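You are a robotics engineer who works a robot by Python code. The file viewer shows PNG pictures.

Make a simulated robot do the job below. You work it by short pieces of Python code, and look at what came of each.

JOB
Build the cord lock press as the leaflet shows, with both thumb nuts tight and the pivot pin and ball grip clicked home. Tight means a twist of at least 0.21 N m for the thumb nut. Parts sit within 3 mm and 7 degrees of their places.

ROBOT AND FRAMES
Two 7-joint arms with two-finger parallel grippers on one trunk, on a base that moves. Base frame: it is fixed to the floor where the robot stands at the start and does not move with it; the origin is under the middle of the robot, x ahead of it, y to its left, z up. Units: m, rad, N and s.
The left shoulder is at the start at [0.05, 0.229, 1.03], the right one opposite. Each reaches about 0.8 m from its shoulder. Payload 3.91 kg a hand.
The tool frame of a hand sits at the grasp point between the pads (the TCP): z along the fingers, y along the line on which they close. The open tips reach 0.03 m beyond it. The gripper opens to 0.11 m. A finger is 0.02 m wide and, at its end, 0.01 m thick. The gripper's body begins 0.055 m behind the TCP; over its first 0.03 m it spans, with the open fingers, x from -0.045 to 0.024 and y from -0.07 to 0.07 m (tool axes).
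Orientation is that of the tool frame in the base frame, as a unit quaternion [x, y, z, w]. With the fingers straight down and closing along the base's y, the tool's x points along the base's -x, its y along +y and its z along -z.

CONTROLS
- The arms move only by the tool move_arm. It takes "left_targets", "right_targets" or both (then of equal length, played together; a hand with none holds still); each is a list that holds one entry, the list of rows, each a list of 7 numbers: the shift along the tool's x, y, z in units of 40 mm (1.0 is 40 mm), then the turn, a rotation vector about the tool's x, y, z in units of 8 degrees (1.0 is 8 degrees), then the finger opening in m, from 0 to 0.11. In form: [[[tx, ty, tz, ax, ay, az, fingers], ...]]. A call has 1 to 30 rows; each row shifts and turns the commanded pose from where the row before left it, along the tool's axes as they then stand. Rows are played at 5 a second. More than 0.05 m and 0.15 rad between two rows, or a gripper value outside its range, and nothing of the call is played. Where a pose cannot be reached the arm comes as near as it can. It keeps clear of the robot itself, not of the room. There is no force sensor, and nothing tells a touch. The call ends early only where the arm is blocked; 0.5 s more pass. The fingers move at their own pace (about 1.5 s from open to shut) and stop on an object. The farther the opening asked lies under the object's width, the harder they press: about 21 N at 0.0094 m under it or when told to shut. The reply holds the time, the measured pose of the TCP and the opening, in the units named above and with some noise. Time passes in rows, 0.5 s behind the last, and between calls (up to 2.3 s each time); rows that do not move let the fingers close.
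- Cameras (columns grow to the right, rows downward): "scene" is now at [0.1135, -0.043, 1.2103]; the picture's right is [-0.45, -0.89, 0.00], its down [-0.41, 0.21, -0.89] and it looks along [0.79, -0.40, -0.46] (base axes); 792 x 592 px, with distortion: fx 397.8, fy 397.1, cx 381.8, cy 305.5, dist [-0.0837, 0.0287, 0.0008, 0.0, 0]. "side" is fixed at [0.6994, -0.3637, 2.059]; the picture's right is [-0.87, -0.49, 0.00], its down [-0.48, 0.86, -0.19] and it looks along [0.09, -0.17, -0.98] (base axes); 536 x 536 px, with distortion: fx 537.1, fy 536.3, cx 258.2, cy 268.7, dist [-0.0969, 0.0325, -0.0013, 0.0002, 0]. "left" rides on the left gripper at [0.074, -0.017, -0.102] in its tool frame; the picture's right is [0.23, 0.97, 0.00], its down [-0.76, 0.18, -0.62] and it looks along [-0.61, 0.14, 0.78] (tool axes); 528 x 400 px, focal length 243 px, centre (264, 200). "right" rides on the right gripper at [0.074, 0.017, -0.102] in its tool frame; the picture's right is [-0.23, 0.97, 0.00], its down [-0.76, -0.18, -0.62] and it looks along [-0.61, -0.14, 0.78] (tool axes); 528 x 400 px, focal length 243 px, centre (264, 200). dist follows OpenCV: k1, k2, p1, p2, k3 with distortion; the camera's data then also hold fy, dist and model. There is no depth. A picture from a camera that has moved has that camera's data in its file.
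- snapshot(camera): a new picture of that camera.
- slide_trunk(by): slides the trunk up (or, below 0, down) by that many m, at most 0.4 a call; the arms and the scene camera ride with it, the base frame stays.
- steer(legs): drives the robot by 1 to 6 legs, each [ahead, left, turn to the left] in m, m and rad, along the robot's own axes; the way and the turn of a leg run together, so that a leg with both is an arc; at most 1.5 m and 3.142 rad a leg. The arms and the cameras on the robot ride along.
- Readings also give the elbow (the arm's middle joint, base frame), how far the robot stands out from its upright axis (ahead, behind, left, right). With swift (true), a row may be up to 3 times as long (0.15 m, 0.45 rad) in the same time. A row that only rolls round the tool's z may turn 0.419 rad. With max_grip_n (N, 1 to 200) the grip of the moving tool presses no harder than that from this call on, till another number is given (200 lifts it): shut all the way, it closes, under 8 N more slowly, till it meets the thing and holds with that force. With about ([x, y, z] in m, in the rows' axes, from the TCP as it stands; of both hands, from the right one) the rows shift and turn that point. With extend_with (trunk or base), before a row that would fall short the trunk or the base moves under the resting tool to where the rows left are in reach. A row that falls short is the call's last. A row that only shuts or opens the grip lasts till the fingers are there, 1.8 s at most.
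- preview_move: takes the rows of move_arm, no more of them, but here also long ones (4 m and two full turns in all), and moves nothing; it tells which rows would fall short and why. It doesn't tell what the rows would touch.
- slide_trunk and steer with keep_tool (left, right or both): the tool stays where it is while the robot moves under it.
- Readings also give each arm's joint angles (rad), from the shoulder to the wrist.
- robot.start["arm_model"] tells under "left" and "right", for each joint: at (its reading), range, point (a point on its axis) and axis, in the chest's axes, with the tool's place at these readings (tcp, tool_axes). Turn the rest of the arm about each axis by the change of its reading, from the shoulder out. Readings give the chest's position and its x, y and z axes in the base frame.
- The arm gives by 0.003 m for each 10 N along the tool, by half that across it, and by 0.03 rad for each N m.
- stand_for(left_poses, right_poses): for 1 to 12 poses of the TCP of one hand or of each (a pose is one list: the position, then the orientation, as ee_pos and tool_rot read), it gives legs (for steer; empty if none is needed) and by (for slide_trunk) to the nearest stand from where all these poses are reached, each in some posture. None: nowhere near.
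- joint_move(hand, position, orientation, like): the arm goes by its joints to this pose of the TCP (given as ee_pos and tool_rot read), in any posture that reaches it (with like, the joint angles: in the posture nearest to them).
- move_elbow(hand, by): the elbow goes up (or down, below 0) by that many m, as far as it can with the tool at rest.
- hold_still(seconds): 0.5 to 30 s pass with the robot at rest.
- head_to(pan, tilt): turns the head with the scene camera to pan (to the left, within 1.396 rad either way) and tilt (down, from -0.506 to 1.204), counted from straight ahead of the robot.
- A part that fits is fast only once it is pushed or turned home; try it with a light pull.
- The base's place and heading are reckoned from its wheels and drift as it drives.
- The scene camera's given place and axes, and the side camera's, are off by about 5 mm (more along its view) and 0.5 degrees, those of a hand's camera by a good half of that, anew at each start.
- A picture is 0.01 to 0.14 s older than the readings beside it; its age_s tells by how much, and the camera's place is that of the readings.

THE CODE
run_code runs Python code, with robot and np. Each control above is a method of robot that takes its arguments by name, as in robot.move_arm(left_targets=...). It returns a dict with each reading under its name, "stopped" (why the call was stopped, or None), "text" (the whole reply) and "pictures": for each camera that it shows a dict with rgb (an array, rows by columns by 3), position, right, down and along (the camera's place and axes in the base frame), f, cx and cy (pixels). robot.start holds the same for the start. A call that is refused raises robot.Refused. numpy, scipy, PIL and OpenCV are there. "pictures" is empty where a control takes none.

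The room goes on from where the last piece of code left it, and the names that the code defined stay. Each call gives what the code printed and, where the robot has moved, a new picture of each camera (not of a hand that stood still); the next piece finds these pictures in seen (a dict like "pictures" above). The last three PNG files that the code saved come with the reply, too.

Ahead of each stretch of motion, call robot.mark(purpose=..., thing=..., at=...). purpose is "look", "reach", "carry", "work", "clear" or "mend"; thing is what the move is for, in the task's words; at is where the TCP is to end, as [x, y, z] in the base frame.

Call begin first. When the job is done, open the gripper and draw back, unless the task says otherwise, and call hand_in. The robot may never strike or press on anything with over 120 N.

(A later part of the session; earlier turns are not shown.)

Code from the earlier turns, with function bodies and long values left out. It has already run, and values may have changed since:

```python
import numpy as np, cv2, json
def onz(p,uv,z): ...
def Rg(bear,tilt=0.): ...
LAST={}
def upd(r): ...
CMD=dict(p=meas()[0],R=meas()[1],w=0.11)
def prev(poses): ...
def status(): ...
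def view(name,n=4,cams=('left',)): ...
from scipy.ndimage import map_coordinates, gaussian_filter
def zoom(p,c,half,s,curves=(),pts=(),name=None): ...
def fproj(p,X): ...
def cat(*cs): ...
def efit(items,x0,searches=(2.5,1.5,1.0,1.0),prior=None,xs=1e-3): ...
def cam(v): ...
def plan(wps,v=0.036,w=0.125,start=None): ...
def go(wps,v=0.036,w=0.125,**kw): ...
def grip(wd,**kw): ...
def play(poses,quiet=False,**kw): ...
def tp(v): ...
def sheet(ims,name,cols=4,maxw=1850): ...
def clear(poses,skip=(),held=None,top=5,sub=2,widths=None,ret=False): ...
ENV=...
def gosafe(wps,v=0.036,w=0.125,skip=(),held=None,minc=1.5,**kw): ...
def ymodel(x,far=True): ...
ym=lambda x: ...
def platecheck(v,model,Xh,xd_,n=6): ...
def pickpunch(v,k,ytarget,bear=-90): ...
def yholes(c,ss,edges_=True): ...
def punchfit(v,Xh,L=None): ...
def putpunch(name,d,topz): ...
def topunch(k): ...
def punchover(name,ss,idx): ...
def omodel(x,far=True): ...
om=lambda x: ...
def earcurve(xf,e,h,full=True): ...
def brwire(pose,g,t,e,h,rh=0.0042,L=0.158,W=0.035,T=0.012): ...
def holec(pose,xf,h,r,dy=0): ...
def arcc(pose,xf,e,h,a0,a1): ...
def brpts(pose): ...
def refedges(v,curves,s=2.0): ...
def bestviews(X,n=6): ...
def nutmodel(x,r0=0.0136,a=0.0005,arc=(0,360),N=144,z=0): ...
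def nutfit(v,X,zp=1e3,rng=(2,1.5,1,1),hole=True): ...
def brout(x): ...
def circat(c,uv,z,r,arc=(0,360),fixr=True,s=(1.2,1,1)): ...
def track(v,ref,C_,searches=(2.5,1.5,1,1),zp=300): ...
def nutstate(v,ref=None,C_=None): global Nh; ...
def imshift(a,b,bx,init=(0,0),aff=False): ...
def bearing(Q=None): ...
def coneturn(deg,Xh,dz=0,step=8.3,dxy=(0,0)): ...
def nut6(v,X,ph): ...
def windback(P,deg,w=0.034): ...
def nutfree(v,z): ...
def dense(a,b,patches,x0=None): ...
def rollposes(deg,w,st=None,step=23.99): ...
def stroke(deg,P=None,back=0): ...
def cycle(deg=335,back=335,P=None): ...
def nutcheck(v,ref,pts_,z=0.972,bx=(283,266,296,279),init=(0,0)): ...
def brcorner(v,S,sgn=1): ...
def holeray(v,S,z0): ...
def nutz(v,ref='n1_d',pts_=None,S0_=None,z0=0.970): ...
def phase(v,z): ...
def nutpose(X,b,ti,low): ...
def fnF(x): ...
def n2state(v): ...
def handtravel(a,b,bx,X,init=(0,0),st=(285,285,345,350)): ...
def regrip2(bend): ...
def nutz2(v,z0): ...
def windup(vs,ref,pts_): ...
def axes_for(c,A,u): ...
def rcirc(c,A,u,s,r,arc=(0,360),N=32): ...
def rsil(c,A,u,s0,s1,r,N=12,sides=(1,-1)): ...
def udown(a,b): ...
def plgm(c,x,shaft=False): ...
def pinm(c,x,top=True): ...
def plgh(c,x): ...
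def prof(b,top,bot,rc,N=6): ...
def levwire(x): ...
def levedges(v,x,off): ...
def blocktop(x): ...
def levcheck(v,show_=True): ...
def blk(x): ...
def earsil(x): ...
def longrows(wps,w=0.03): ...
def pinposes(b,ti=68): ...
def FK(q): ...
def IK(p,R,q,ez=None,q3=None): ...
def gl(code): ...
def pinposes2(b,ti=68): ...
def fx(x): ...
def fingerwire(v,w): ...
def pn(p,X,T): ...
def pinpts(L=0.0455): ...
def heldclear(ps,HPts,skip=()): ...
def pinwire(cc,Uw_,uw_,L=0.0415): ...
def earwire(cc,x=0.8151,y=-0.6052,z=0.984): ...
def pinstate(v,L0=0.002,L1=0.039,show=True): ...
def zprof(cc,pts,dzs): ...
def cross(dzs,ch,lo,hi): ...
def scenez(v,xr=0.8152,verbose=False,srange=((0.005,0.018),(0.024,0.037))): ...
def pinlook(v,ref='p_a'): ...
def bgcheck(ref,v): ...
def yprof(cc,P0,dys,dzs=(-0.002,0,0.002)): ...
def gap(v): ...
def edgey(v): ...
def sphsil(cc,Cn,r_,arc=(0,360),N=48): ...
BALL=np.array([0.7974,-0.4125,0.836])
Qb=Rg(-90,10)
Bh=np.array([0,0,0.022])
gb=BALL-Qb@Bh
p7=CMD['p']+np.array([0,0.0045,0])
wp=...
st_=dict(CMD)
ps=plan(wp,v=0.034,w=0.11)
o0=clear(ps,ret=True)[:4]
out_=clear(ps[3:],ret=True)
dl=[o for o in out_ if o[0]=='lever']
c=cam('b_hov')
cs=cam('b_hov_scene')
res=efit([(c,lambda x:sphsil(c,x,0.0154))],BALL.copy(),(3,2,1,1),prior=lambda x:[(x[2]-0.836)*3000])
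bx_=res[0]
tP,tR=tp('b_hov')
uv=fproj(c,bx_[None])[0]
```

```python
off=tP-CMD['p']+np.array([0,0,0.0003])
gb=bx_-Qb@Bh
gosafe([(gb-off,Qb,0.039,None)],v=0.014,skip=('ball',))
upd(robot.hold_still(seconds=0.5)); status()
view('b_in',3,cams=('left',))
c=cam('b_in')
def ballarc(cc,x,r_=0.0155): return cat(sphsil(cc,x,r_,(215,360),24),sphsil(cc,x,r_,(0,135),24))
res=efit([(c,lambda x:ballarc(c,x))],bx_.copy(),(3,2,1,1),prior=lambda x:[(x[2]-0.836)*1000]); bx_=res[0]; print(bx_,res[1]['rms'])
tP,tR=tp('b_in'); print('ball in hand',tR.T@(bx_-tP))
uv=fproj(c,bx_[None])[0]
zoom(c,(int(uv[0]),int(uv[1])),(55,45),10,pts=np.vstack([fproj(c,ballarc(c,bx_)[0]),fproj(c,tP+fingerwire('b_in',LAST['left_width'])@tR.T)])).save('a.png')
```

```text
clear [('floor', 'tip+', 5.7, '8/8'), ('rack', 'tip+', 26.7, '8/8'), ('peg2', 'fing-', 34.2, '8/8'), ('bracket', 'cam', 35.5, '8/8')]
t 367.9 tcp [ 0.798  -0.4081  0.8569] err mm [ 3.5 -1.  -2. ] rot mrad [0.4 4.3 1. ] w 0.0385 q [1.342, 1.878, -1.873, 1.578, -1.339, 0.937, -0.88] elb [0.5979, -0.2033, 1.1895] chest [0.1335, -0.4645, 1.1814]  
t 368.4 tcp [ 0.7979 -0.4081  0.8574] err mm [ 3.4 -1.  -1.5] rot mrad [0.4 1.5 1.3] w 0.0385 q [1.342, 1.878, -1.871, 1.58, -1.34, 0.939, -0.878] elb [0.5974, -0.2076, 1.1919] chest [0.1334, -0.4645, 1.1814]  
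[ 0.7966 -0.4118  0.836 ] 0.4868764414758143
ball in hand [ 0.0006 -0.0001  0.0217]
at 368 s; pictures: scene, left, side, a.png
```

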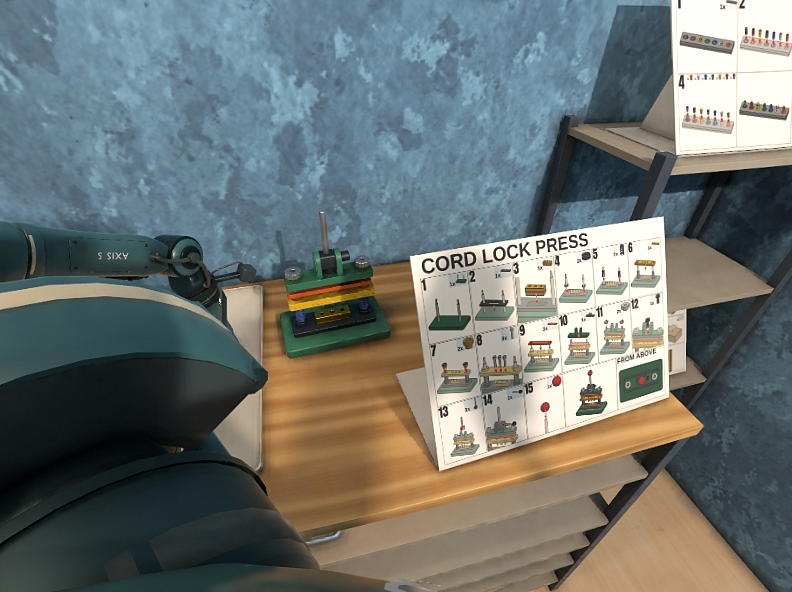

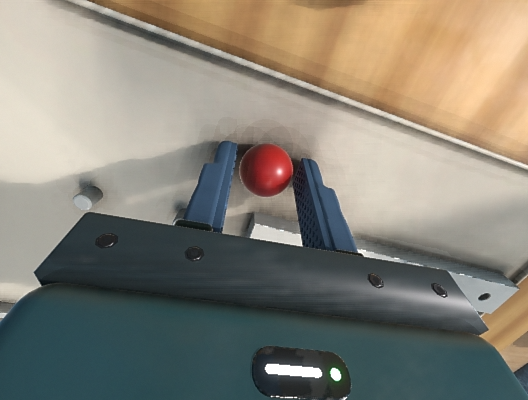

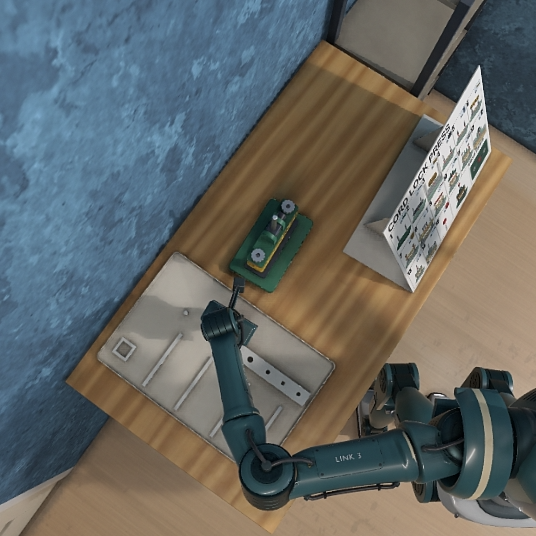

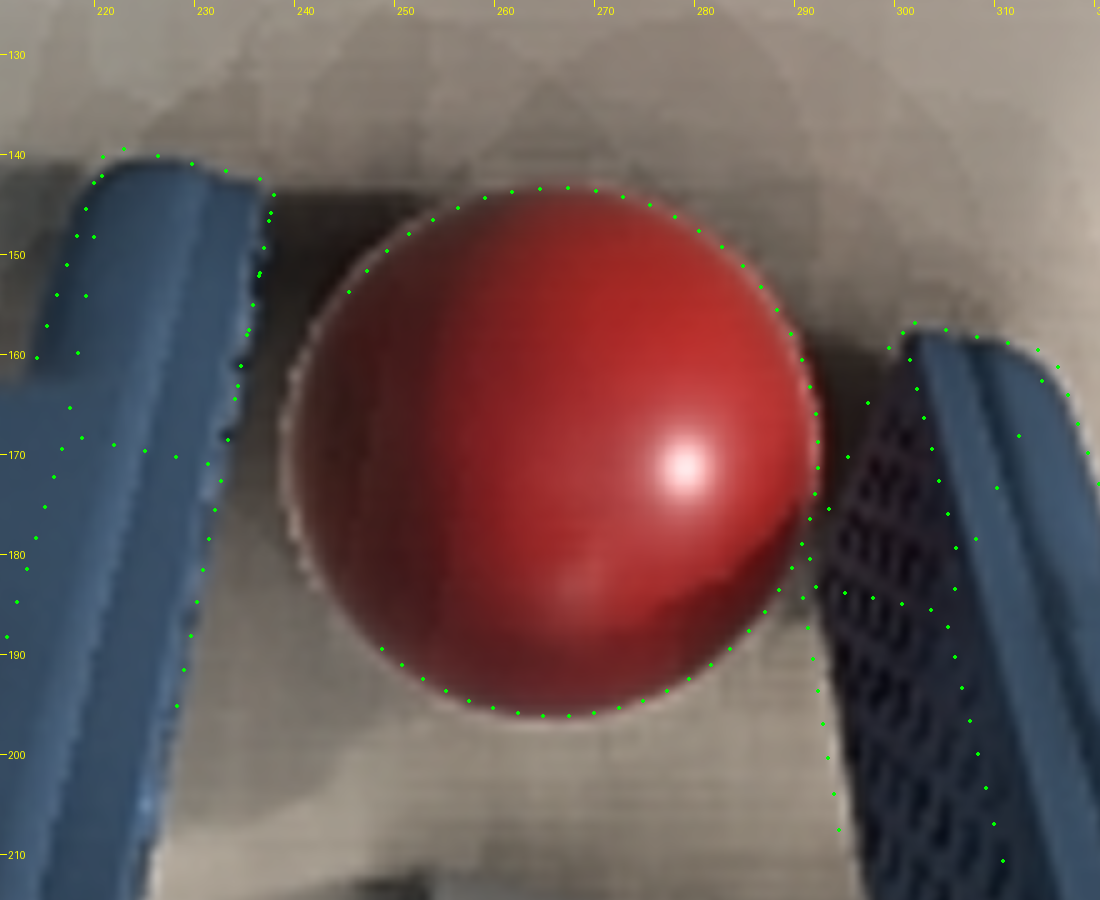

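```python
grip(0.0)
assert 0.027<LAST['left_width']<0.034
view('b_g',2,cams=('left',))
Bh=np.array([0.0006,0,0.0217])
ROD=np.array([0.8153,-0.6050,1.072])
ENV.pop('ball',None)
endb=ROD+[0,0,0.0]-Qb@Bh
offb=np.array([0.0018,-0.001,-0.0018])
hovb=ROD+[0,0.024,0.0155+0.012]-Qb@Bh-offb
an_=np.random.RandomState(0).randn(300,3); HB=Bh+0.0156*an_/np.linalg.norm(an_,axis=1)[:,None]
wp=[(CMD['p']+[0,0,0.03],None,None,0.02),(np.array([0.802,-0.44,1.03]),None,None,None),(hovb+[0,0.04,0.004],None,None,None),(hovb,None,None,0.016)]
ps=plan(wp,v=0.034); print(len(ps)); o0=clear(ps[1:],ret=True)[:4]; print(o0); hc=heldclear(ps[1:],HB); print(hc)
assert hc[0][1]>10 and prev(ps)['text']=='every row is in reach'
robot.mark(purpose='carry',thing='ball grip',at=[float(a) for a in endb])
play(ps)
upd(robot.hold_still(seconds=0.5)); status()
view('b_h',4,cams=('left','scene'))
c=cam('b_h'); cs=cam('b_h_scene'); cs['gam']=0.7; c['gam']=0.7
tP,tR=tp('b_h'); Bw=tP+tR@Bh; print(Bw)
DN=np.array([0,0,-1.0])
def rodw(cc,T0): return cat(rcirc(cc,T0,DN,0.0,0.0049),rsil(cc,T0,DN,0.003,0.07,0.0049,14))
sheet([zoom(cs,(315,215),(40,45),10,pts=np.vstack([fproj(cs,sphsil(cs,Bw,0.0155)[0]),fproj(cs,rodw(cs,ROD)[0])])),zoom(c,(266,145),(45,60),10,pts=np.vstack([fproj(c,sphsil(c,Bw,0.0155)[0]),fproj(c,rodw(c,ROD)[0])]))],'a.png',cols=2)
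```

```text
t 369.0 tcp [ 0.7979 -0.408   0.8574] err mm [ 3.4 -0.9 -1.5] rot mrad [0.4 1.5 1.3] w 0.0307 q [1.342, 1.88, -1.873, 1.58, -1.34, 0.939, -0.878] elb [0.5974, -0.2076, 1.1919] chest [0.1334, -0.4645, 1.1814]  
14
[('floor', 'tip+', np.float64(17.5), '1/26'), ('lever', 'tip-', np.float64(24.6), '26/26'), ('rack', 'tip+', np.float64(27.1), '1/26'), ('nut1', 'cam', np.float64(37.4), '1/26')]
[('lever', np.float64(20.5), 12), ('rack', np.float64(33.3), 1), ('rim', np.float64(47.6), 1), ('peg2', np.float64(54.4), 1), ('nut1', np.float64(78.0), 5), ('bracket', np.float64(79.8), 4)]
t 372.1 tcp [ 0.8142 -0.5778  1.1218] err mm [ 0.7 -2.2 -0.8] rot mrad [0.4 1.5 1.3] w 0.0306 q [1.459, 1.457, -1.028, 1.405, -1.566, 1.847, -0.503] elb [0.6578, -0.3202, 1.1868] chest [0.1342, -0.4638, 1.1818]  
t 372.6 tcp [ 0.8142 -0.5777  1.122 ] err mm [ 0.7 -2.1 -0.6] rot mrad [0.4 1.5 1.3] w 0.0306 q [1.461, 1.457, -1.028, 1.405, -1.566, 1.847, -0.504] elb [0.6559, -0.3168, 1.1876] chest [0.1342, -0.4638, 1.1818]  
[ 0.8143 -0.5809  1.1005]
at 373 s; pictures: scene, left, side, a.png
```

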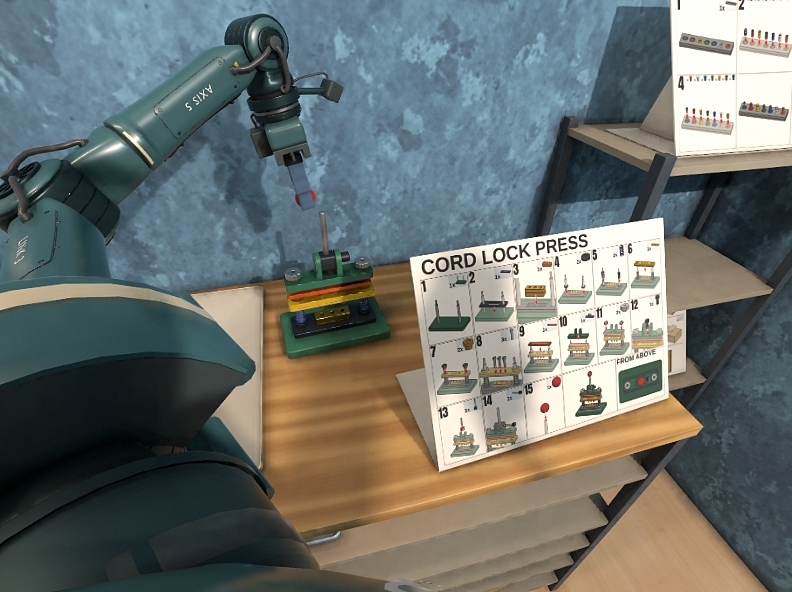

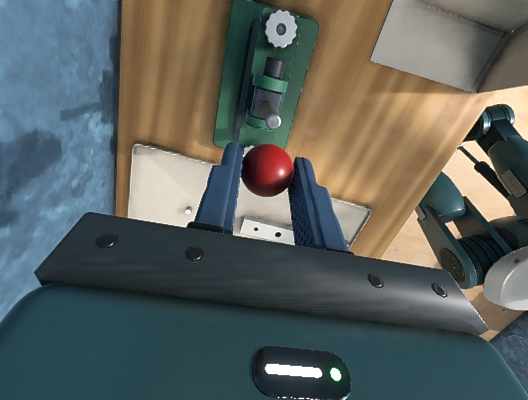

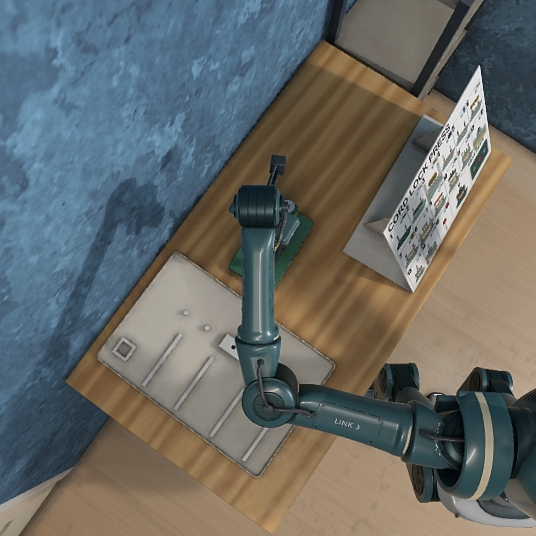

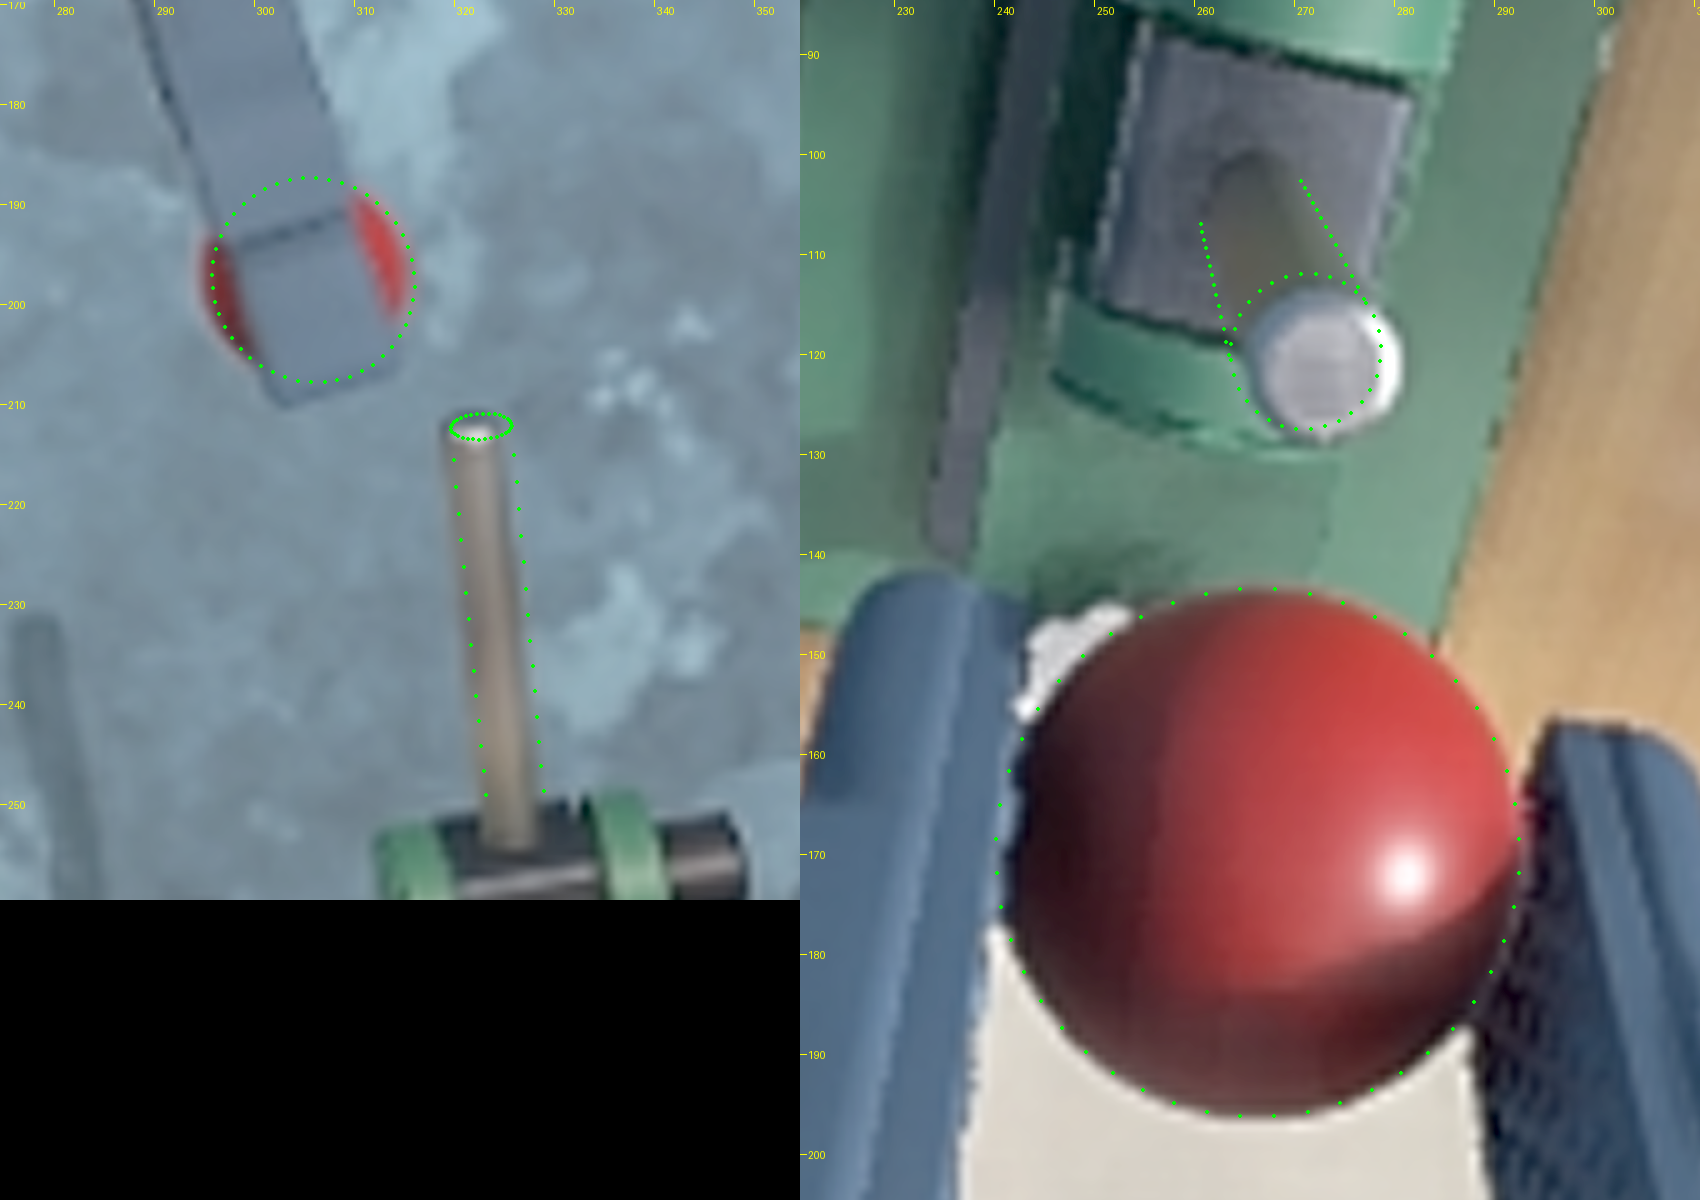

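```python
def chroma(cc,kind):
    d=dict(cc); im=np.asarray(cc['f32'],float)
    ch={'rb':im[...,0]-im[...,2],'rg':im[...,0]-im[...,1]}[kind]
    return ch
def ycross(cs,ch,P0,dys,dzs):
    pr=[]
    for dy in dys:
        uv=fproj(cs,np.array([P0+[0,dy,dz] for dz in dzs])); pr.append(map_coordinates(ch,[uv[:,1],uv[:,0]],order=3).mean())
    return np.array(pr)
def scene_rod(v,xr,zs=((-0.014,-0.005),(-0.04,-0.025),(-0.065,-0.05))):
    cs=cam(v+'_scene'); ch=chroma(cs,'rb'); out=[]
    for z0,z1 in zs:
        dys=np.arange(-0.011,0.0111,0.0004); pr=ycross(cs,ch,np.array([xr,-0.6045,1.072]),dys,np.linspace(z0,z1,8)); k=np.argmax(pr)
        a=cross(dys[:k+1],pr[:k+1],pr[k],pr[:3].mean())[-1]; b=cross(dys[k:],pr[k:],pr[k],pr[-3:].mean())[0]
        out.append((1.072+(z0+z1)/2,-0.6045+(a+b)/2,b-a))
    return np.array(out)
def scene_ball(v,Bw):
    cs=cam(v+'_scene'); ch=chroma(cs,'rg'); C=Bw.copy()
    for it in range(3):
        X,T=cat(sphsil(cs,C,0.0155,(-45,0),10),sphsil(cs,C,0.0155,(140,185),10)); rad=(X-C)/np.linalg.norm(X-C,axis=1)[:,None]; ds=np.arange(-0.003,0.0061,0.0003); off=[]
        for Xi,ri in zip(X,rad):
            uv=fproj(cs,Xi+ds[:,None]*ri); pr=map_coordinates(ch,[uv[:,1],uv[:,0]],order=3); k=np.argmax(pr)
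            off.append(cross(ds[k:],pr[k:],pr[k],pr[-2:].mean())[0])
        off=np.array(off); Am=np.c_[rad[:,1],np.ones(len(rad))]; s_=np.linalg.lstsq(Am,off,rcond=None)[0]; C[1]+=s_[0]
    return C,s_[1]
res=efit([(c,lambda x:cat(sphsil(c,x,0.0156,(240,330),16),sphsil(c,x,0.0156,(45,160),20)))],Bw.copy(),(2,1,1),prior=lambda x:[(x[2]-Bw[2])*3000]); Bw2=res[0]; print('ball (hand cam)',Bw2,'in hand',tR.T@(Bw2-tP),res[1]['rms'])
rr=efit([(c,lambda x:rcirc(c,np.array([x[0],x[1],1.0705]),DN,0.0,x[2]))],np.array([0.8143,-0.6045,0.0049]),(2,1,1)); print('rod top (hand cam)',rr[0],rr[1]['rms'])
print('rod scene',scene_rod('b_h',0.8143)); print('ball scene',scene_ball('b_h',Bw2))
zoom(c,(272,120),(18,18),20,pts=fproj(c,rcirc(c,np.array([rr[0][0],rr[0][1],1.0705]),DN,0.0,rr[0][2])[0])).save('a.png')
```

```text
ball (hand cam) [ 0.8141 -0.5807  1.1004] in hand [0.0005 0.0001 0.0217] 0.16371296872441832
rod top (hand cam) [ 0.8131 -0.6042  0.0044] 0.2856302068232773
rod scene [[ 1.0625 -0.6029  0.0094]
 [ 1.0395 -0.6036  0.0099]
 [ 1.0145 -0.6035  0.01  ]]
ball scene (array([ 0.8141, -0.5796,  1.1004]), np.float64(0.0005680607241824804))
at 373 s; pictures: a.png
```

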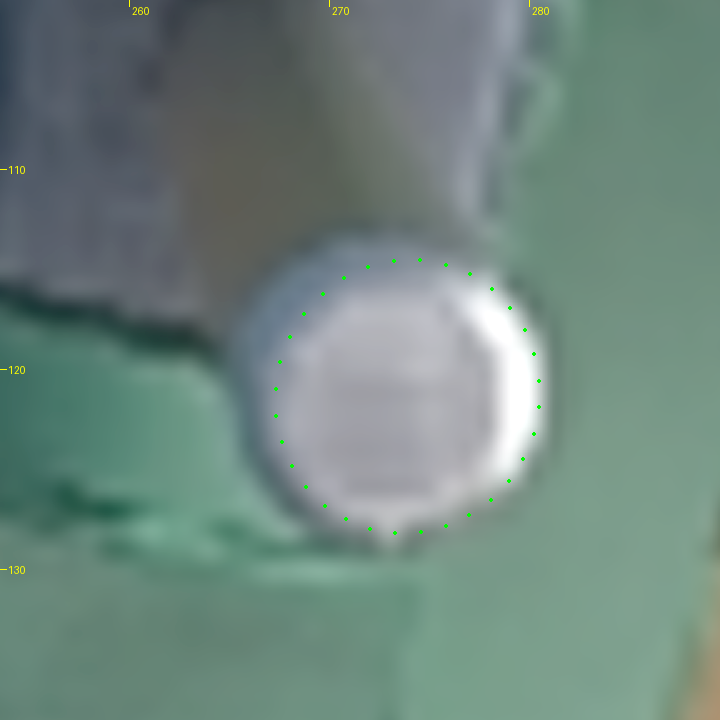

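```python
rt=onz(c,np.array([272.75,121.1]),1.0697); rt2=onz(c,np.array([272.8,121.6]),1.0712); print(rt,rt2)
print('hand cam: rod - ball mm',(rt-Bw2)*1e3)
print(scene_rod('b_h',rt[0]))
# height of the rod top in the scene picture
ch=chroma(cs,'rb'); dzs=np.arange(-0.008,0.009,0.0005)
uv=fproj(cs,np.array([[rt[0],-0.6031,1.071+d] for d in dzs])); pr=map_coordinates(ch,[uv[:,1],uv[:,0]],order=3); print(np.round(pr)); print(1.071+cross(dzs,pr,pr[:3].mean(),pr[-3:].mean())[0]-0.0038*np.tan(np.radians(24)))
# nut 2 and ears in the hand picture, to see whether the lever leans
print(nutfit('b_h',np.array([0.8153,-0.6668,0.9704]),zp=3e4)[0][:3], onz(c,np.array([265.8,105.0]),0.9962))
```

```text
[ 0.8138 -0.6041  1.0697] [ 0.8139 -0.604   1.0712]
hand cam: rod - ball mm [ -0.3085 -23.3285 -30.7083]
[[ 1.0625 -0.6029  0.0094]
 [ 1.0395 -0.6035  0.0099]
 [ 1.0145 -0.6034  0.01  ]]
[ 10.   9.   9.   8.   8.   8.   8.   9.   9.   9.   8.   8.   8.   7.   6.   5.   3.  -1.  -5.  -9. -15. -19. -24. -28. -31. -34. -35. -37. -38. -39. -39.
 -40. -40. -40.]
1.0713899285377908
[ 0.8148 -0.6674  0.9704] [ 0.8149 -0.6046  0.9962]
at 373 s; pictures: none, as the robot has not moved
```

```python
n_h=nutfit('b_h',np.array([0.8153,-0.6668,0.9704]),zp=3e4)[0][:3]
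rod_rel=np.array([rt[0],rt[1],1.071])-n_h
Bh=tR.T@(Bw2-tP)
p0=CMD['p'].copy()
wp=[(p0+[-0.0003,-0.0225,-0.005],None,None,0.012),(p0+[-0.0003,-0.0234,-0.0125],None,None,0.005)]
go(wp)
upd(robot.hold_still(seconds=0.5)); status()
view('b_a',4,cams=('left','scene'))
def ballstate(v,show=True):
    c=cam(v); cs=cam(v+'_scene'); tP,tR=tp(v); Bw=tP+tR@Bh
    res=efit([(c,lambda x:cat(sphsil(c,x,0.0156,(240,330),16),sphsil(c,x,0.0156,(45,160),20)))],Bw.copy(),(2,1,1),prior=lambda x:[(x[2]-Bw[2])*3000]); B2=res[0]
    n_=nutfit(v,np.array([0.8153,-0.6668,0.9704]),zp=3e4)[0][:3]
    print(v,'ball',np.round(B2,4),'in hand',np.round(tR.T@(B2-tP),4),'rod by nut',np.round(n_+rod_rel,4),'rod - ball mm',np.round((n_+rod_rel-B2)*1e3,1))
    r_=scene_rod(v,B2[0],zs=((-0.04,-0.025),(-0.065,-0.05))); b_=scene_ball(v,B2)[0]
    print('   scene rod y',np.round(r_[:,1],4),'ball y',round(b_[1],4))
    if show:
        cs['gam']=0.7; c['gam']=0.7
        sheet([zoom(cs,(325,225),(40,50),10),zoom(c,(266,145),(45,50),10)],'a.png',cols=2)
ballstate('b_a')
```

```text
t 373.8 tcp [ 0.8156 -0.6001  1.1074] err mm [ 2.4 -1.1 -2.7] rot mrad [0.4 4.3 1. ] w 0.0306 q [1.438, 1.405, -1.037, 1.386, -1.581, 1.812, -0.478] elb [0.6618, -0.3341, 1.1837] chest [0.1342, -0.4637, 1.1818]  
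t 374.3 tcp [ 0.8156 -0.6003  1.1072] err mm [ 2.4 -1.3 -2.9] rot mrad [0.4 1.5 1.3] w 0.0306 q [1.436, 1.405, -1.037, 1.388, -1.581, 1.81, -0.478] elb [0.6618, -0.3341, 1.1837] chest [0.1342, -0.4638, 1.1818]  
b_a ball [ 0.8144 -0.6039  1.0868] in hand [0.0004 0.0002 0.0218] rod by nut [ 0.8149 -0.6037  1.071 ] rod - ball mm [  0.5   0.1 -15.8]
   scene rod y [-0.6037 -0.6035] ball y -0.6037
at 374 s; pictures: scene, left, side, a.png
```

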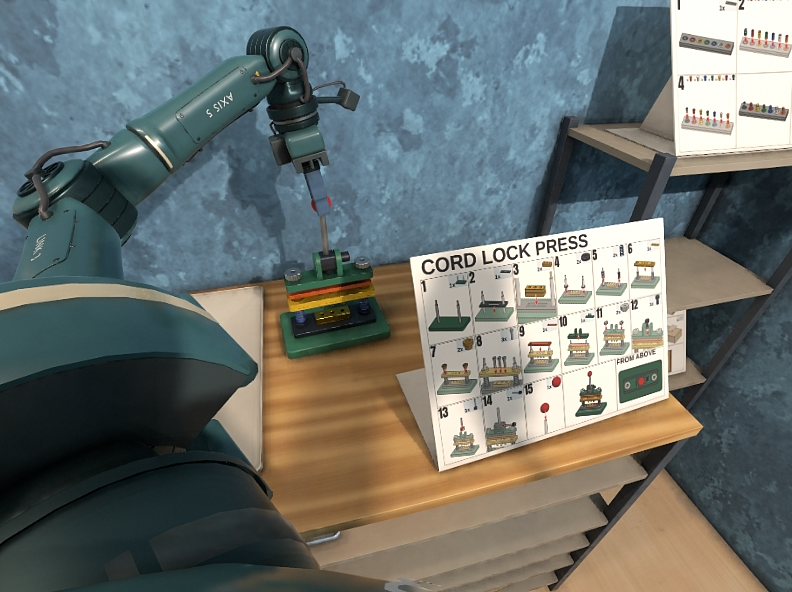

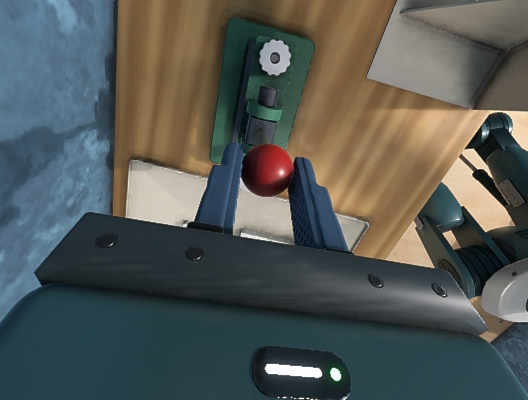

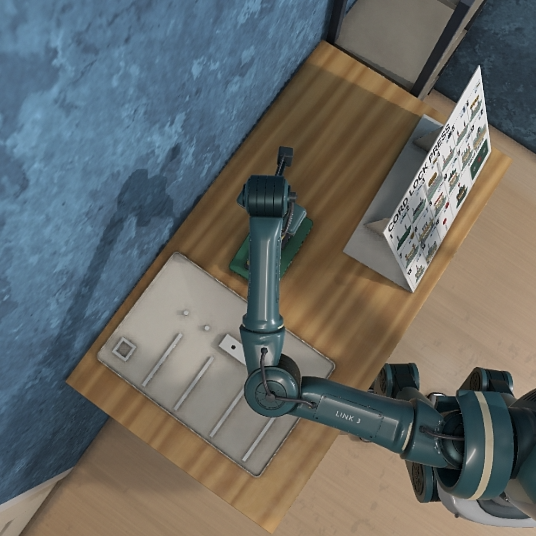

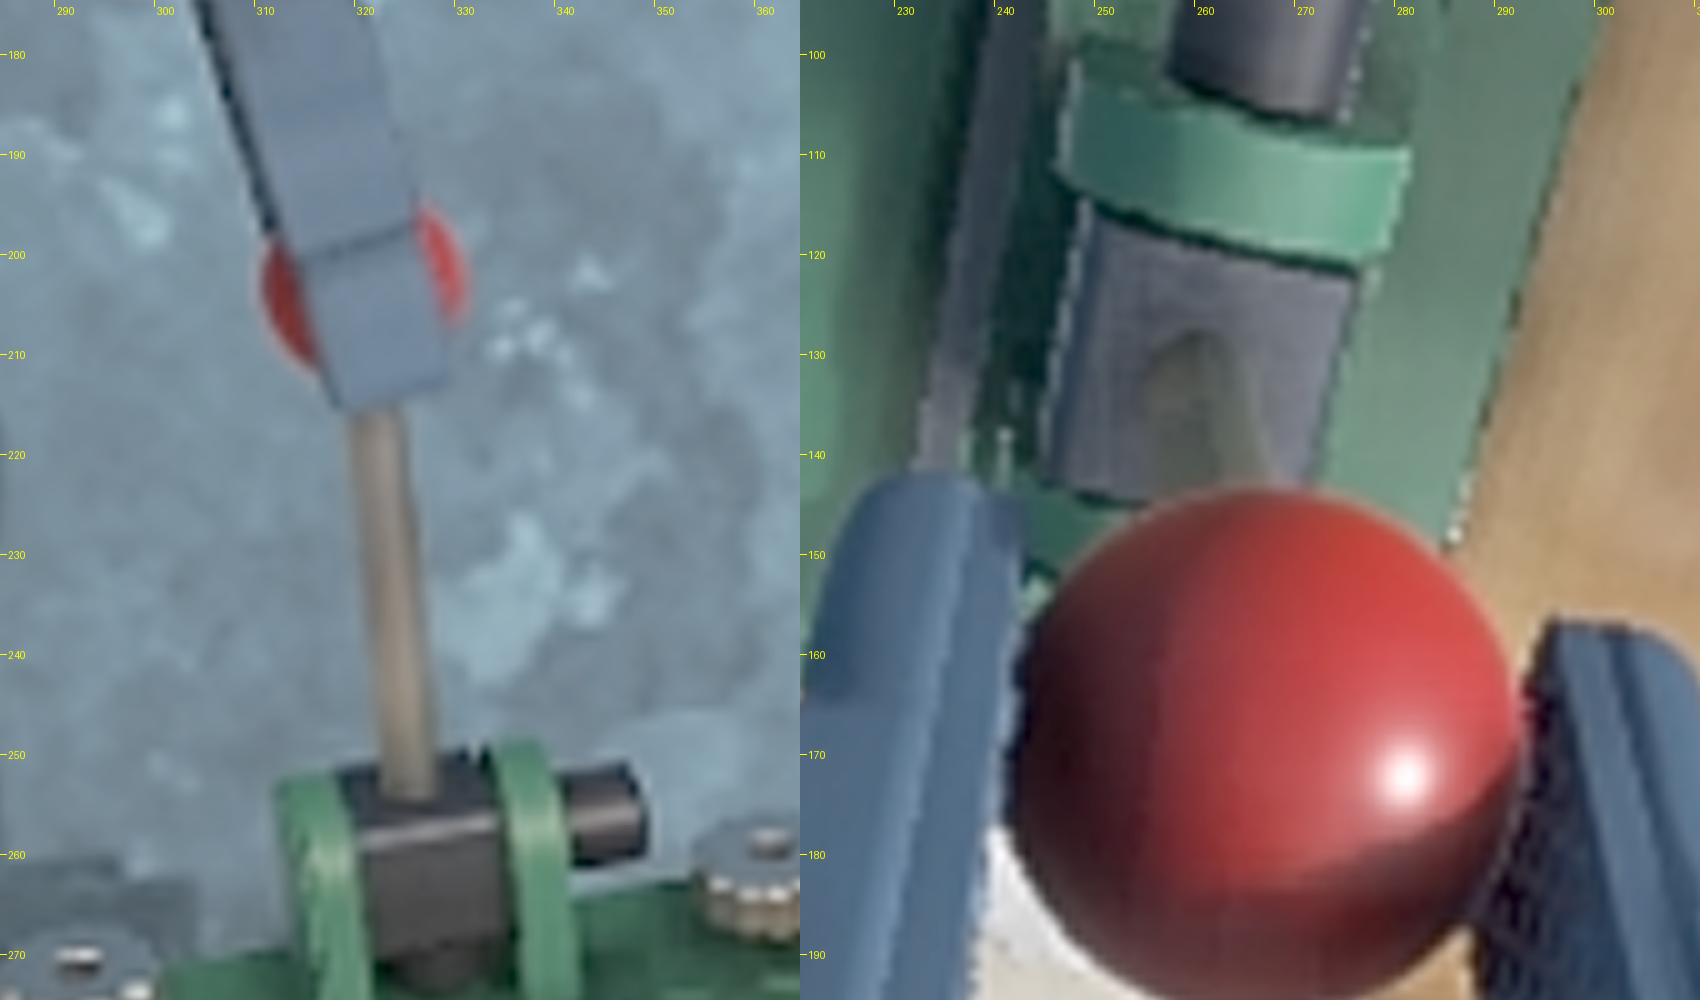

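```python
p1=CMD['p']+np.array([0.0004,0.0,-0.012])
robot.mark(purpose='work',thing='ball grip',at=[float(a) for a in endb])
go([(p1,None,None,0.004)])
upd(robot.hold_still(seconds=0.5)); status()
view('b_b',4,cams=('left','scene'))
ballstate('b_b')
def btravel(a_,b_,init):
    sh=imshift(a_+'_scene',b_+'_scene',(303,158,326,196),init=init)[0]
    bg=imshift(a_+'_scene',b_+'_scene',(284,266,312,292))[0]; bg2=imshift(a_+'_scene',b_+'_scene',(420,250,560,330))[0]
    cs=cam(a_+'_scene'); P=np.array([0.79,-0.598,1.12]); J=(fproj(cs,(P+[0,0,0.001])[None])[0]-fproj(cs,P[None])[0])
    print(a_,b_,'finger px',np.round(sh,2),'bracket',np.round(bg,2),'leaflet',np.round(bg2,2),'=> dz mm %.1f'%((sh[1]-bg[1])/J[1]),'ball in hand px',np.round(imshift(a_,b_,(245,178,285,200))[0],2))
btravel('b_a','b_b',(0.5,6))
```

```text
t 375.5 tcp [ 0.8144 -0.5996  1.0959] err mm [ 0.8 -0.6 -2.2] rot mrad [0.4 1.5 1.3] w 0.0306 q [1.408, 1.419, -1.047, 1.4, -1.573, 1.773, -0.48] elb [0.6595, -0.3295, 1.1842] chest [0.1342, -0.4638, 1.1818]  
t 376.0 tcp [ 0.8144 -0.5996  1.0961] err mm [ 0.8 -0.6 -2. ] rot mrad [0.4 1.5 1.3] w 0.0306 q [1.408, 1.419, -1.047, 1.4, -1.573, 1.772, -0.48] elb [0.6595, -0.3295, 1.1842] chest [0.1342, -0.4638, 1.1818]  
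b_b ball [ 0.8142 -0.6036  1.0754] in hand [0.0003 0.0001 0.0217] rod by nut [ 0.8142 -0.6037  1.071 ] rod - ball mm [-0.  -0.1 -4.4]
   scene rod y [-0.6037 -0.6035] ball y -0.6035
b_a b_b finger px [0.8  8.45] bracket [-0.  0.] leaflet [ 0. -0.] => dz mm -13.1 ball in hand px [-0.02  0.11]
at 376 s; pictures: scene, left, side, a.png
```

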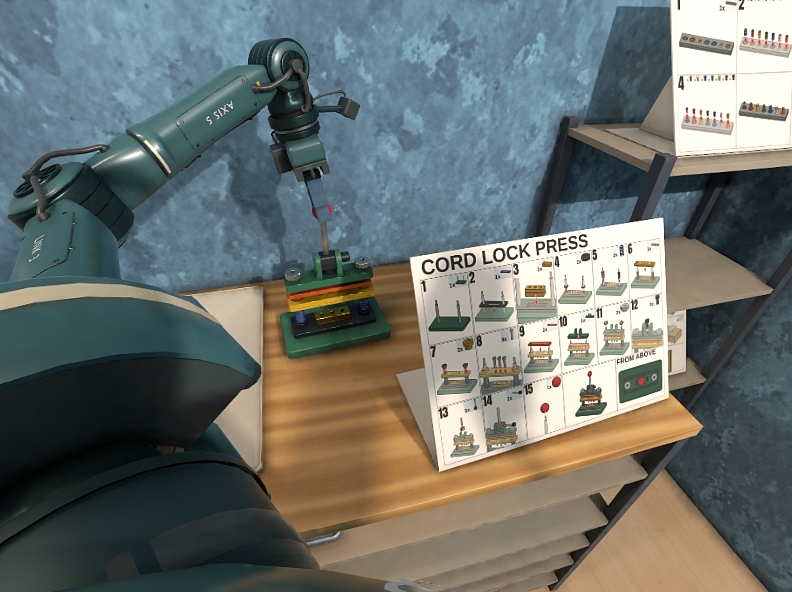

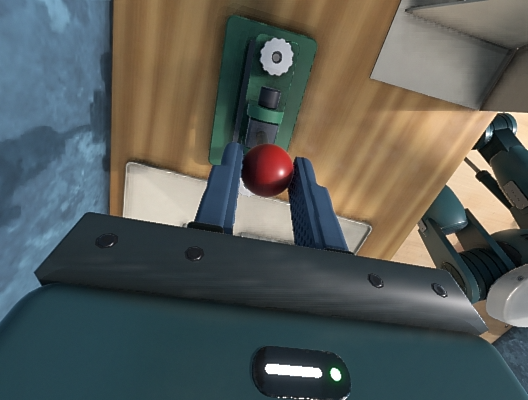

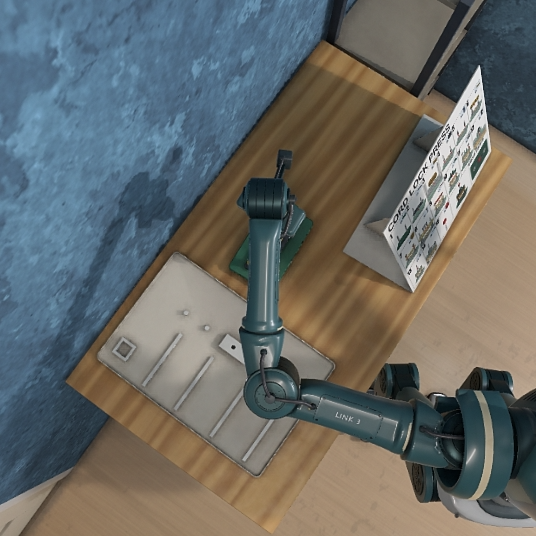

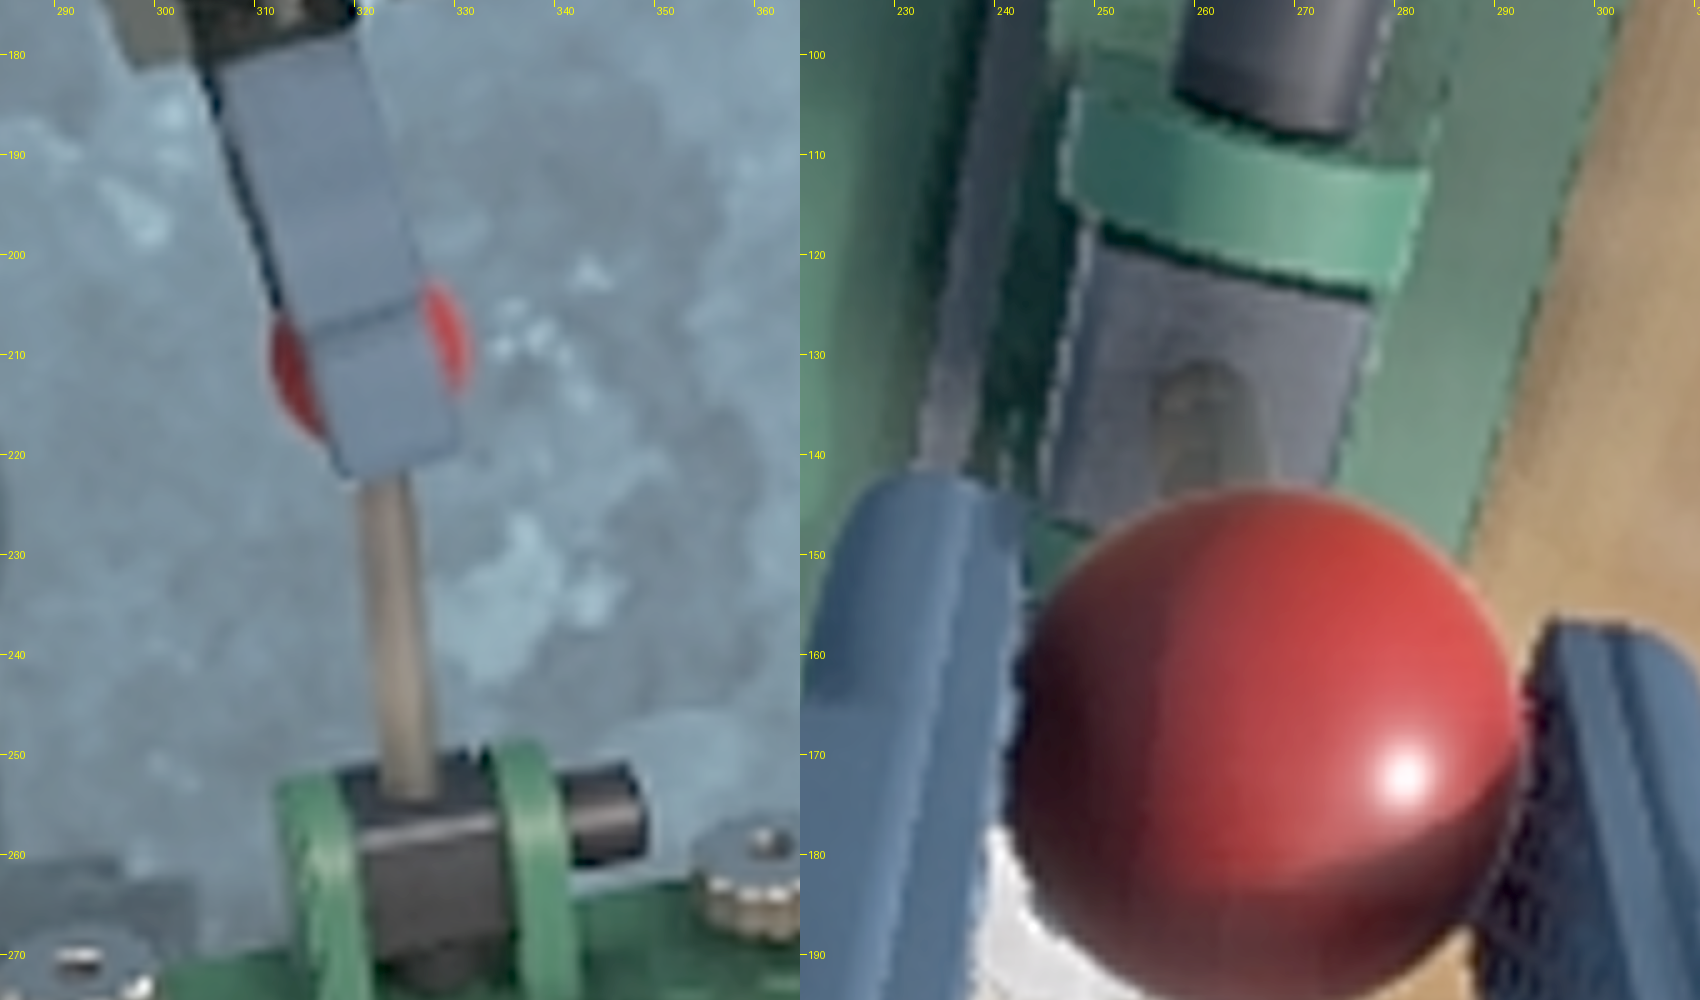

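```python
p2=CMD['p']+np.array([0.0,0.0,-0.008])
go([(p2,None,None,0.003)])
upd(robot.hold_still(seconds=0.5)); status()
view('b_c',4,cams=('left','scene'))
ballstate('b_c')
def btravel(a_,b_,init,y0):
    sh=imshift(a_+'_scene',b_+'_scene',(308,y0,336,y0+26),init=init)[0]
    bg=imshift(a_+'_scene',b_+'_scene',(284,266,312,292))[0]; bg2=imshift(a_+'_scene',b_+'_scene',(420,250,560,330))[0]
    blk_=imshift(a_+'_scene',b_+'_scene',(319,248,335,272),init=(0.05,0.1))[0]; yl=imshift(a_+'_scene',b_+'_scene',(300,293,360,312),init=(0.05,0.1))[0]
    cs=cam(a_+'_scene'); P=np.array([0.80,-0.603,1.075]); J=(fproj(cs,(P+[0,0,0.001])[None])[0]-fproj(cs,P[None])[0])
    print(a_,b_,'ball px',np.round(sh,2),'bracket',np.round(bg,2),'leaflet',np.round(bg2,2),'block',np.round(blk_,2),'yellow',np.round(yl,2),'=> dz mm %.1f'%((sh[1]-bg[1])/J[1]),'ball in hand px',np.round(imshift(a_,b_,(245,178,285,200))[0],2))
btravel('b_b','b_c',(0.2,2.5),198)
```

```text
t 377.2 tcp [ 0.8139 -0.6005  1.0941] err mm [ 0.3 -1.5  4. ] rot mrad [-6.7  0.1  1.4] w 0.0306 q [1.398, 1.424, -1.047, 1.403, -1.569, 1.756, -0.482] elb [0.6646, -0.3289, 1.1802] chest [0.1322, -0.4643, 1.181]  
t 377.7 tcp [ 0.814  -0.6006  1.0941] err mm [ 0.4 -1.6  4. ] rot mrad [-6.7  0.1  1.4] w 0.0306 q [1.398, 1.424, -1.047, 1.403, -1.569, 1.756, -0.482] elb [0.6646, -0.3289, 1.1802] chest [0.1322, -0.4643, 1.1809]  
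b_c ball [ 0.8141 -0.6045  1.0714] in hand [0.0004 0.0002 0.0218] rod by nut [ 0.8146 -0.6037  1.071 ] rod - ball mm [ 0.5  0.8 -0.4]
   scene rod y [-0.6039 -0.6039] ball y -0.6048
b_b b_c ball px [0.73 1.37] bracket [0.1  0.06] leaflet [-0.31  0.03] block [0.12 0.29] yellow [0.15 0.12] => dz mm -2.2 ball in hand px [-0.    0.06]
at 378 s; pictures: scene, side, a.png
```

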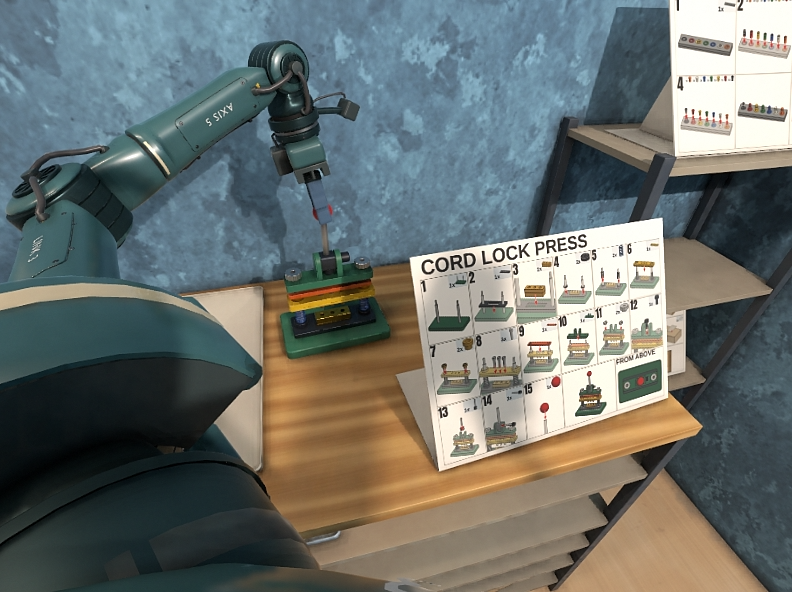

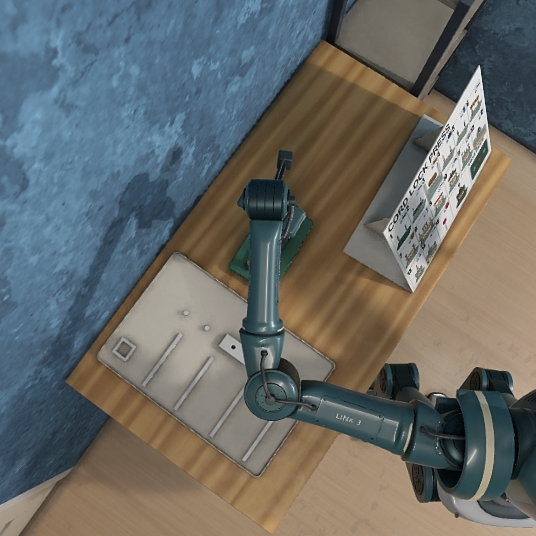

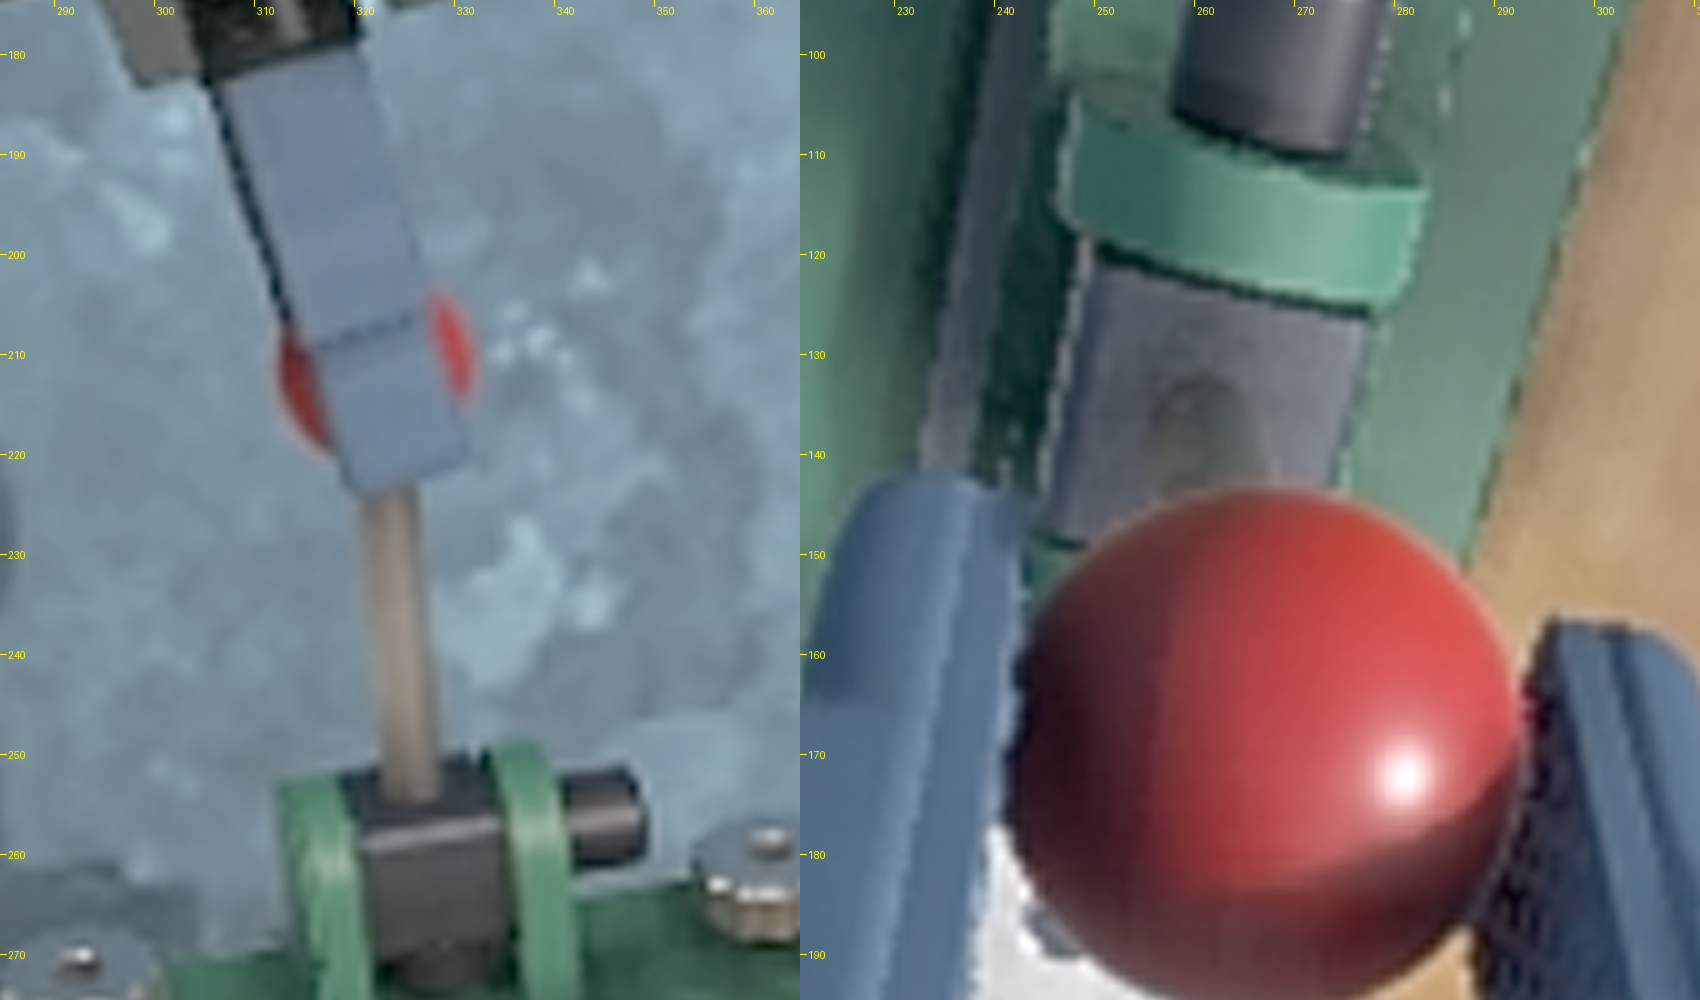

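```python
p3=CMD['p']+np.array([0.0,0.0003,-0.003])
go([(p3,None,None,0.002)])
upd(robot.hold_still(seconds=0.5)); status()
view('b_d',4,cams=('left','scene'))
ballstate('b_d')
btravel('b_c','b_d',(0.1,1.2),199)
```

```text
t 378.5 tcp [ 0.8139 -0.6003  1.0941] err mm [ 0.3 -1.6  7. ] rot mrad [-9.6 -0.2 -2.8] w 0.0306 q [1.396, 1.426, -1.047, 1.403, -1.566, 1.751, -0.483] elb [0.6628, -0.3267, 1.1817] chest [0.1318, -0.4643, 1.181]  
t 379.0 tcp [ 0.814  -0.6003  1.094 ] err mm [ 0.4 -1.6  6.9] rot mrad [-9.6 -0.2 -2.8] w 0.0306 q [1.396, 1.426, -1.047, 1.403, -1.566, 1.751, -0.483] elb [0.6628, -0.3267, 1.1817] chest [0.1319, -0.4643, 1.1809]  
b_d ball [ 0.8142 -0.6035  1.0706] in hand [0.0004 0.0002 0.0218] rod by nut [ 0.8146 -0.6028  1.071 ] rod - ball mm [0.4 0.8 0.4]
   scene rod y [-0.6037 -0.6038] ball y -0.6047
b_c b_d ball px [-0.05  0.32] bracket [0.   0.03] leaflet [-0.09  0.  ] block [0.03 0.07] yellow [0.05 0.02] => dz mm -0.5 ball in hand px [-0.04  0.06]
at 379 s; pictures: scene, side, a.png
```

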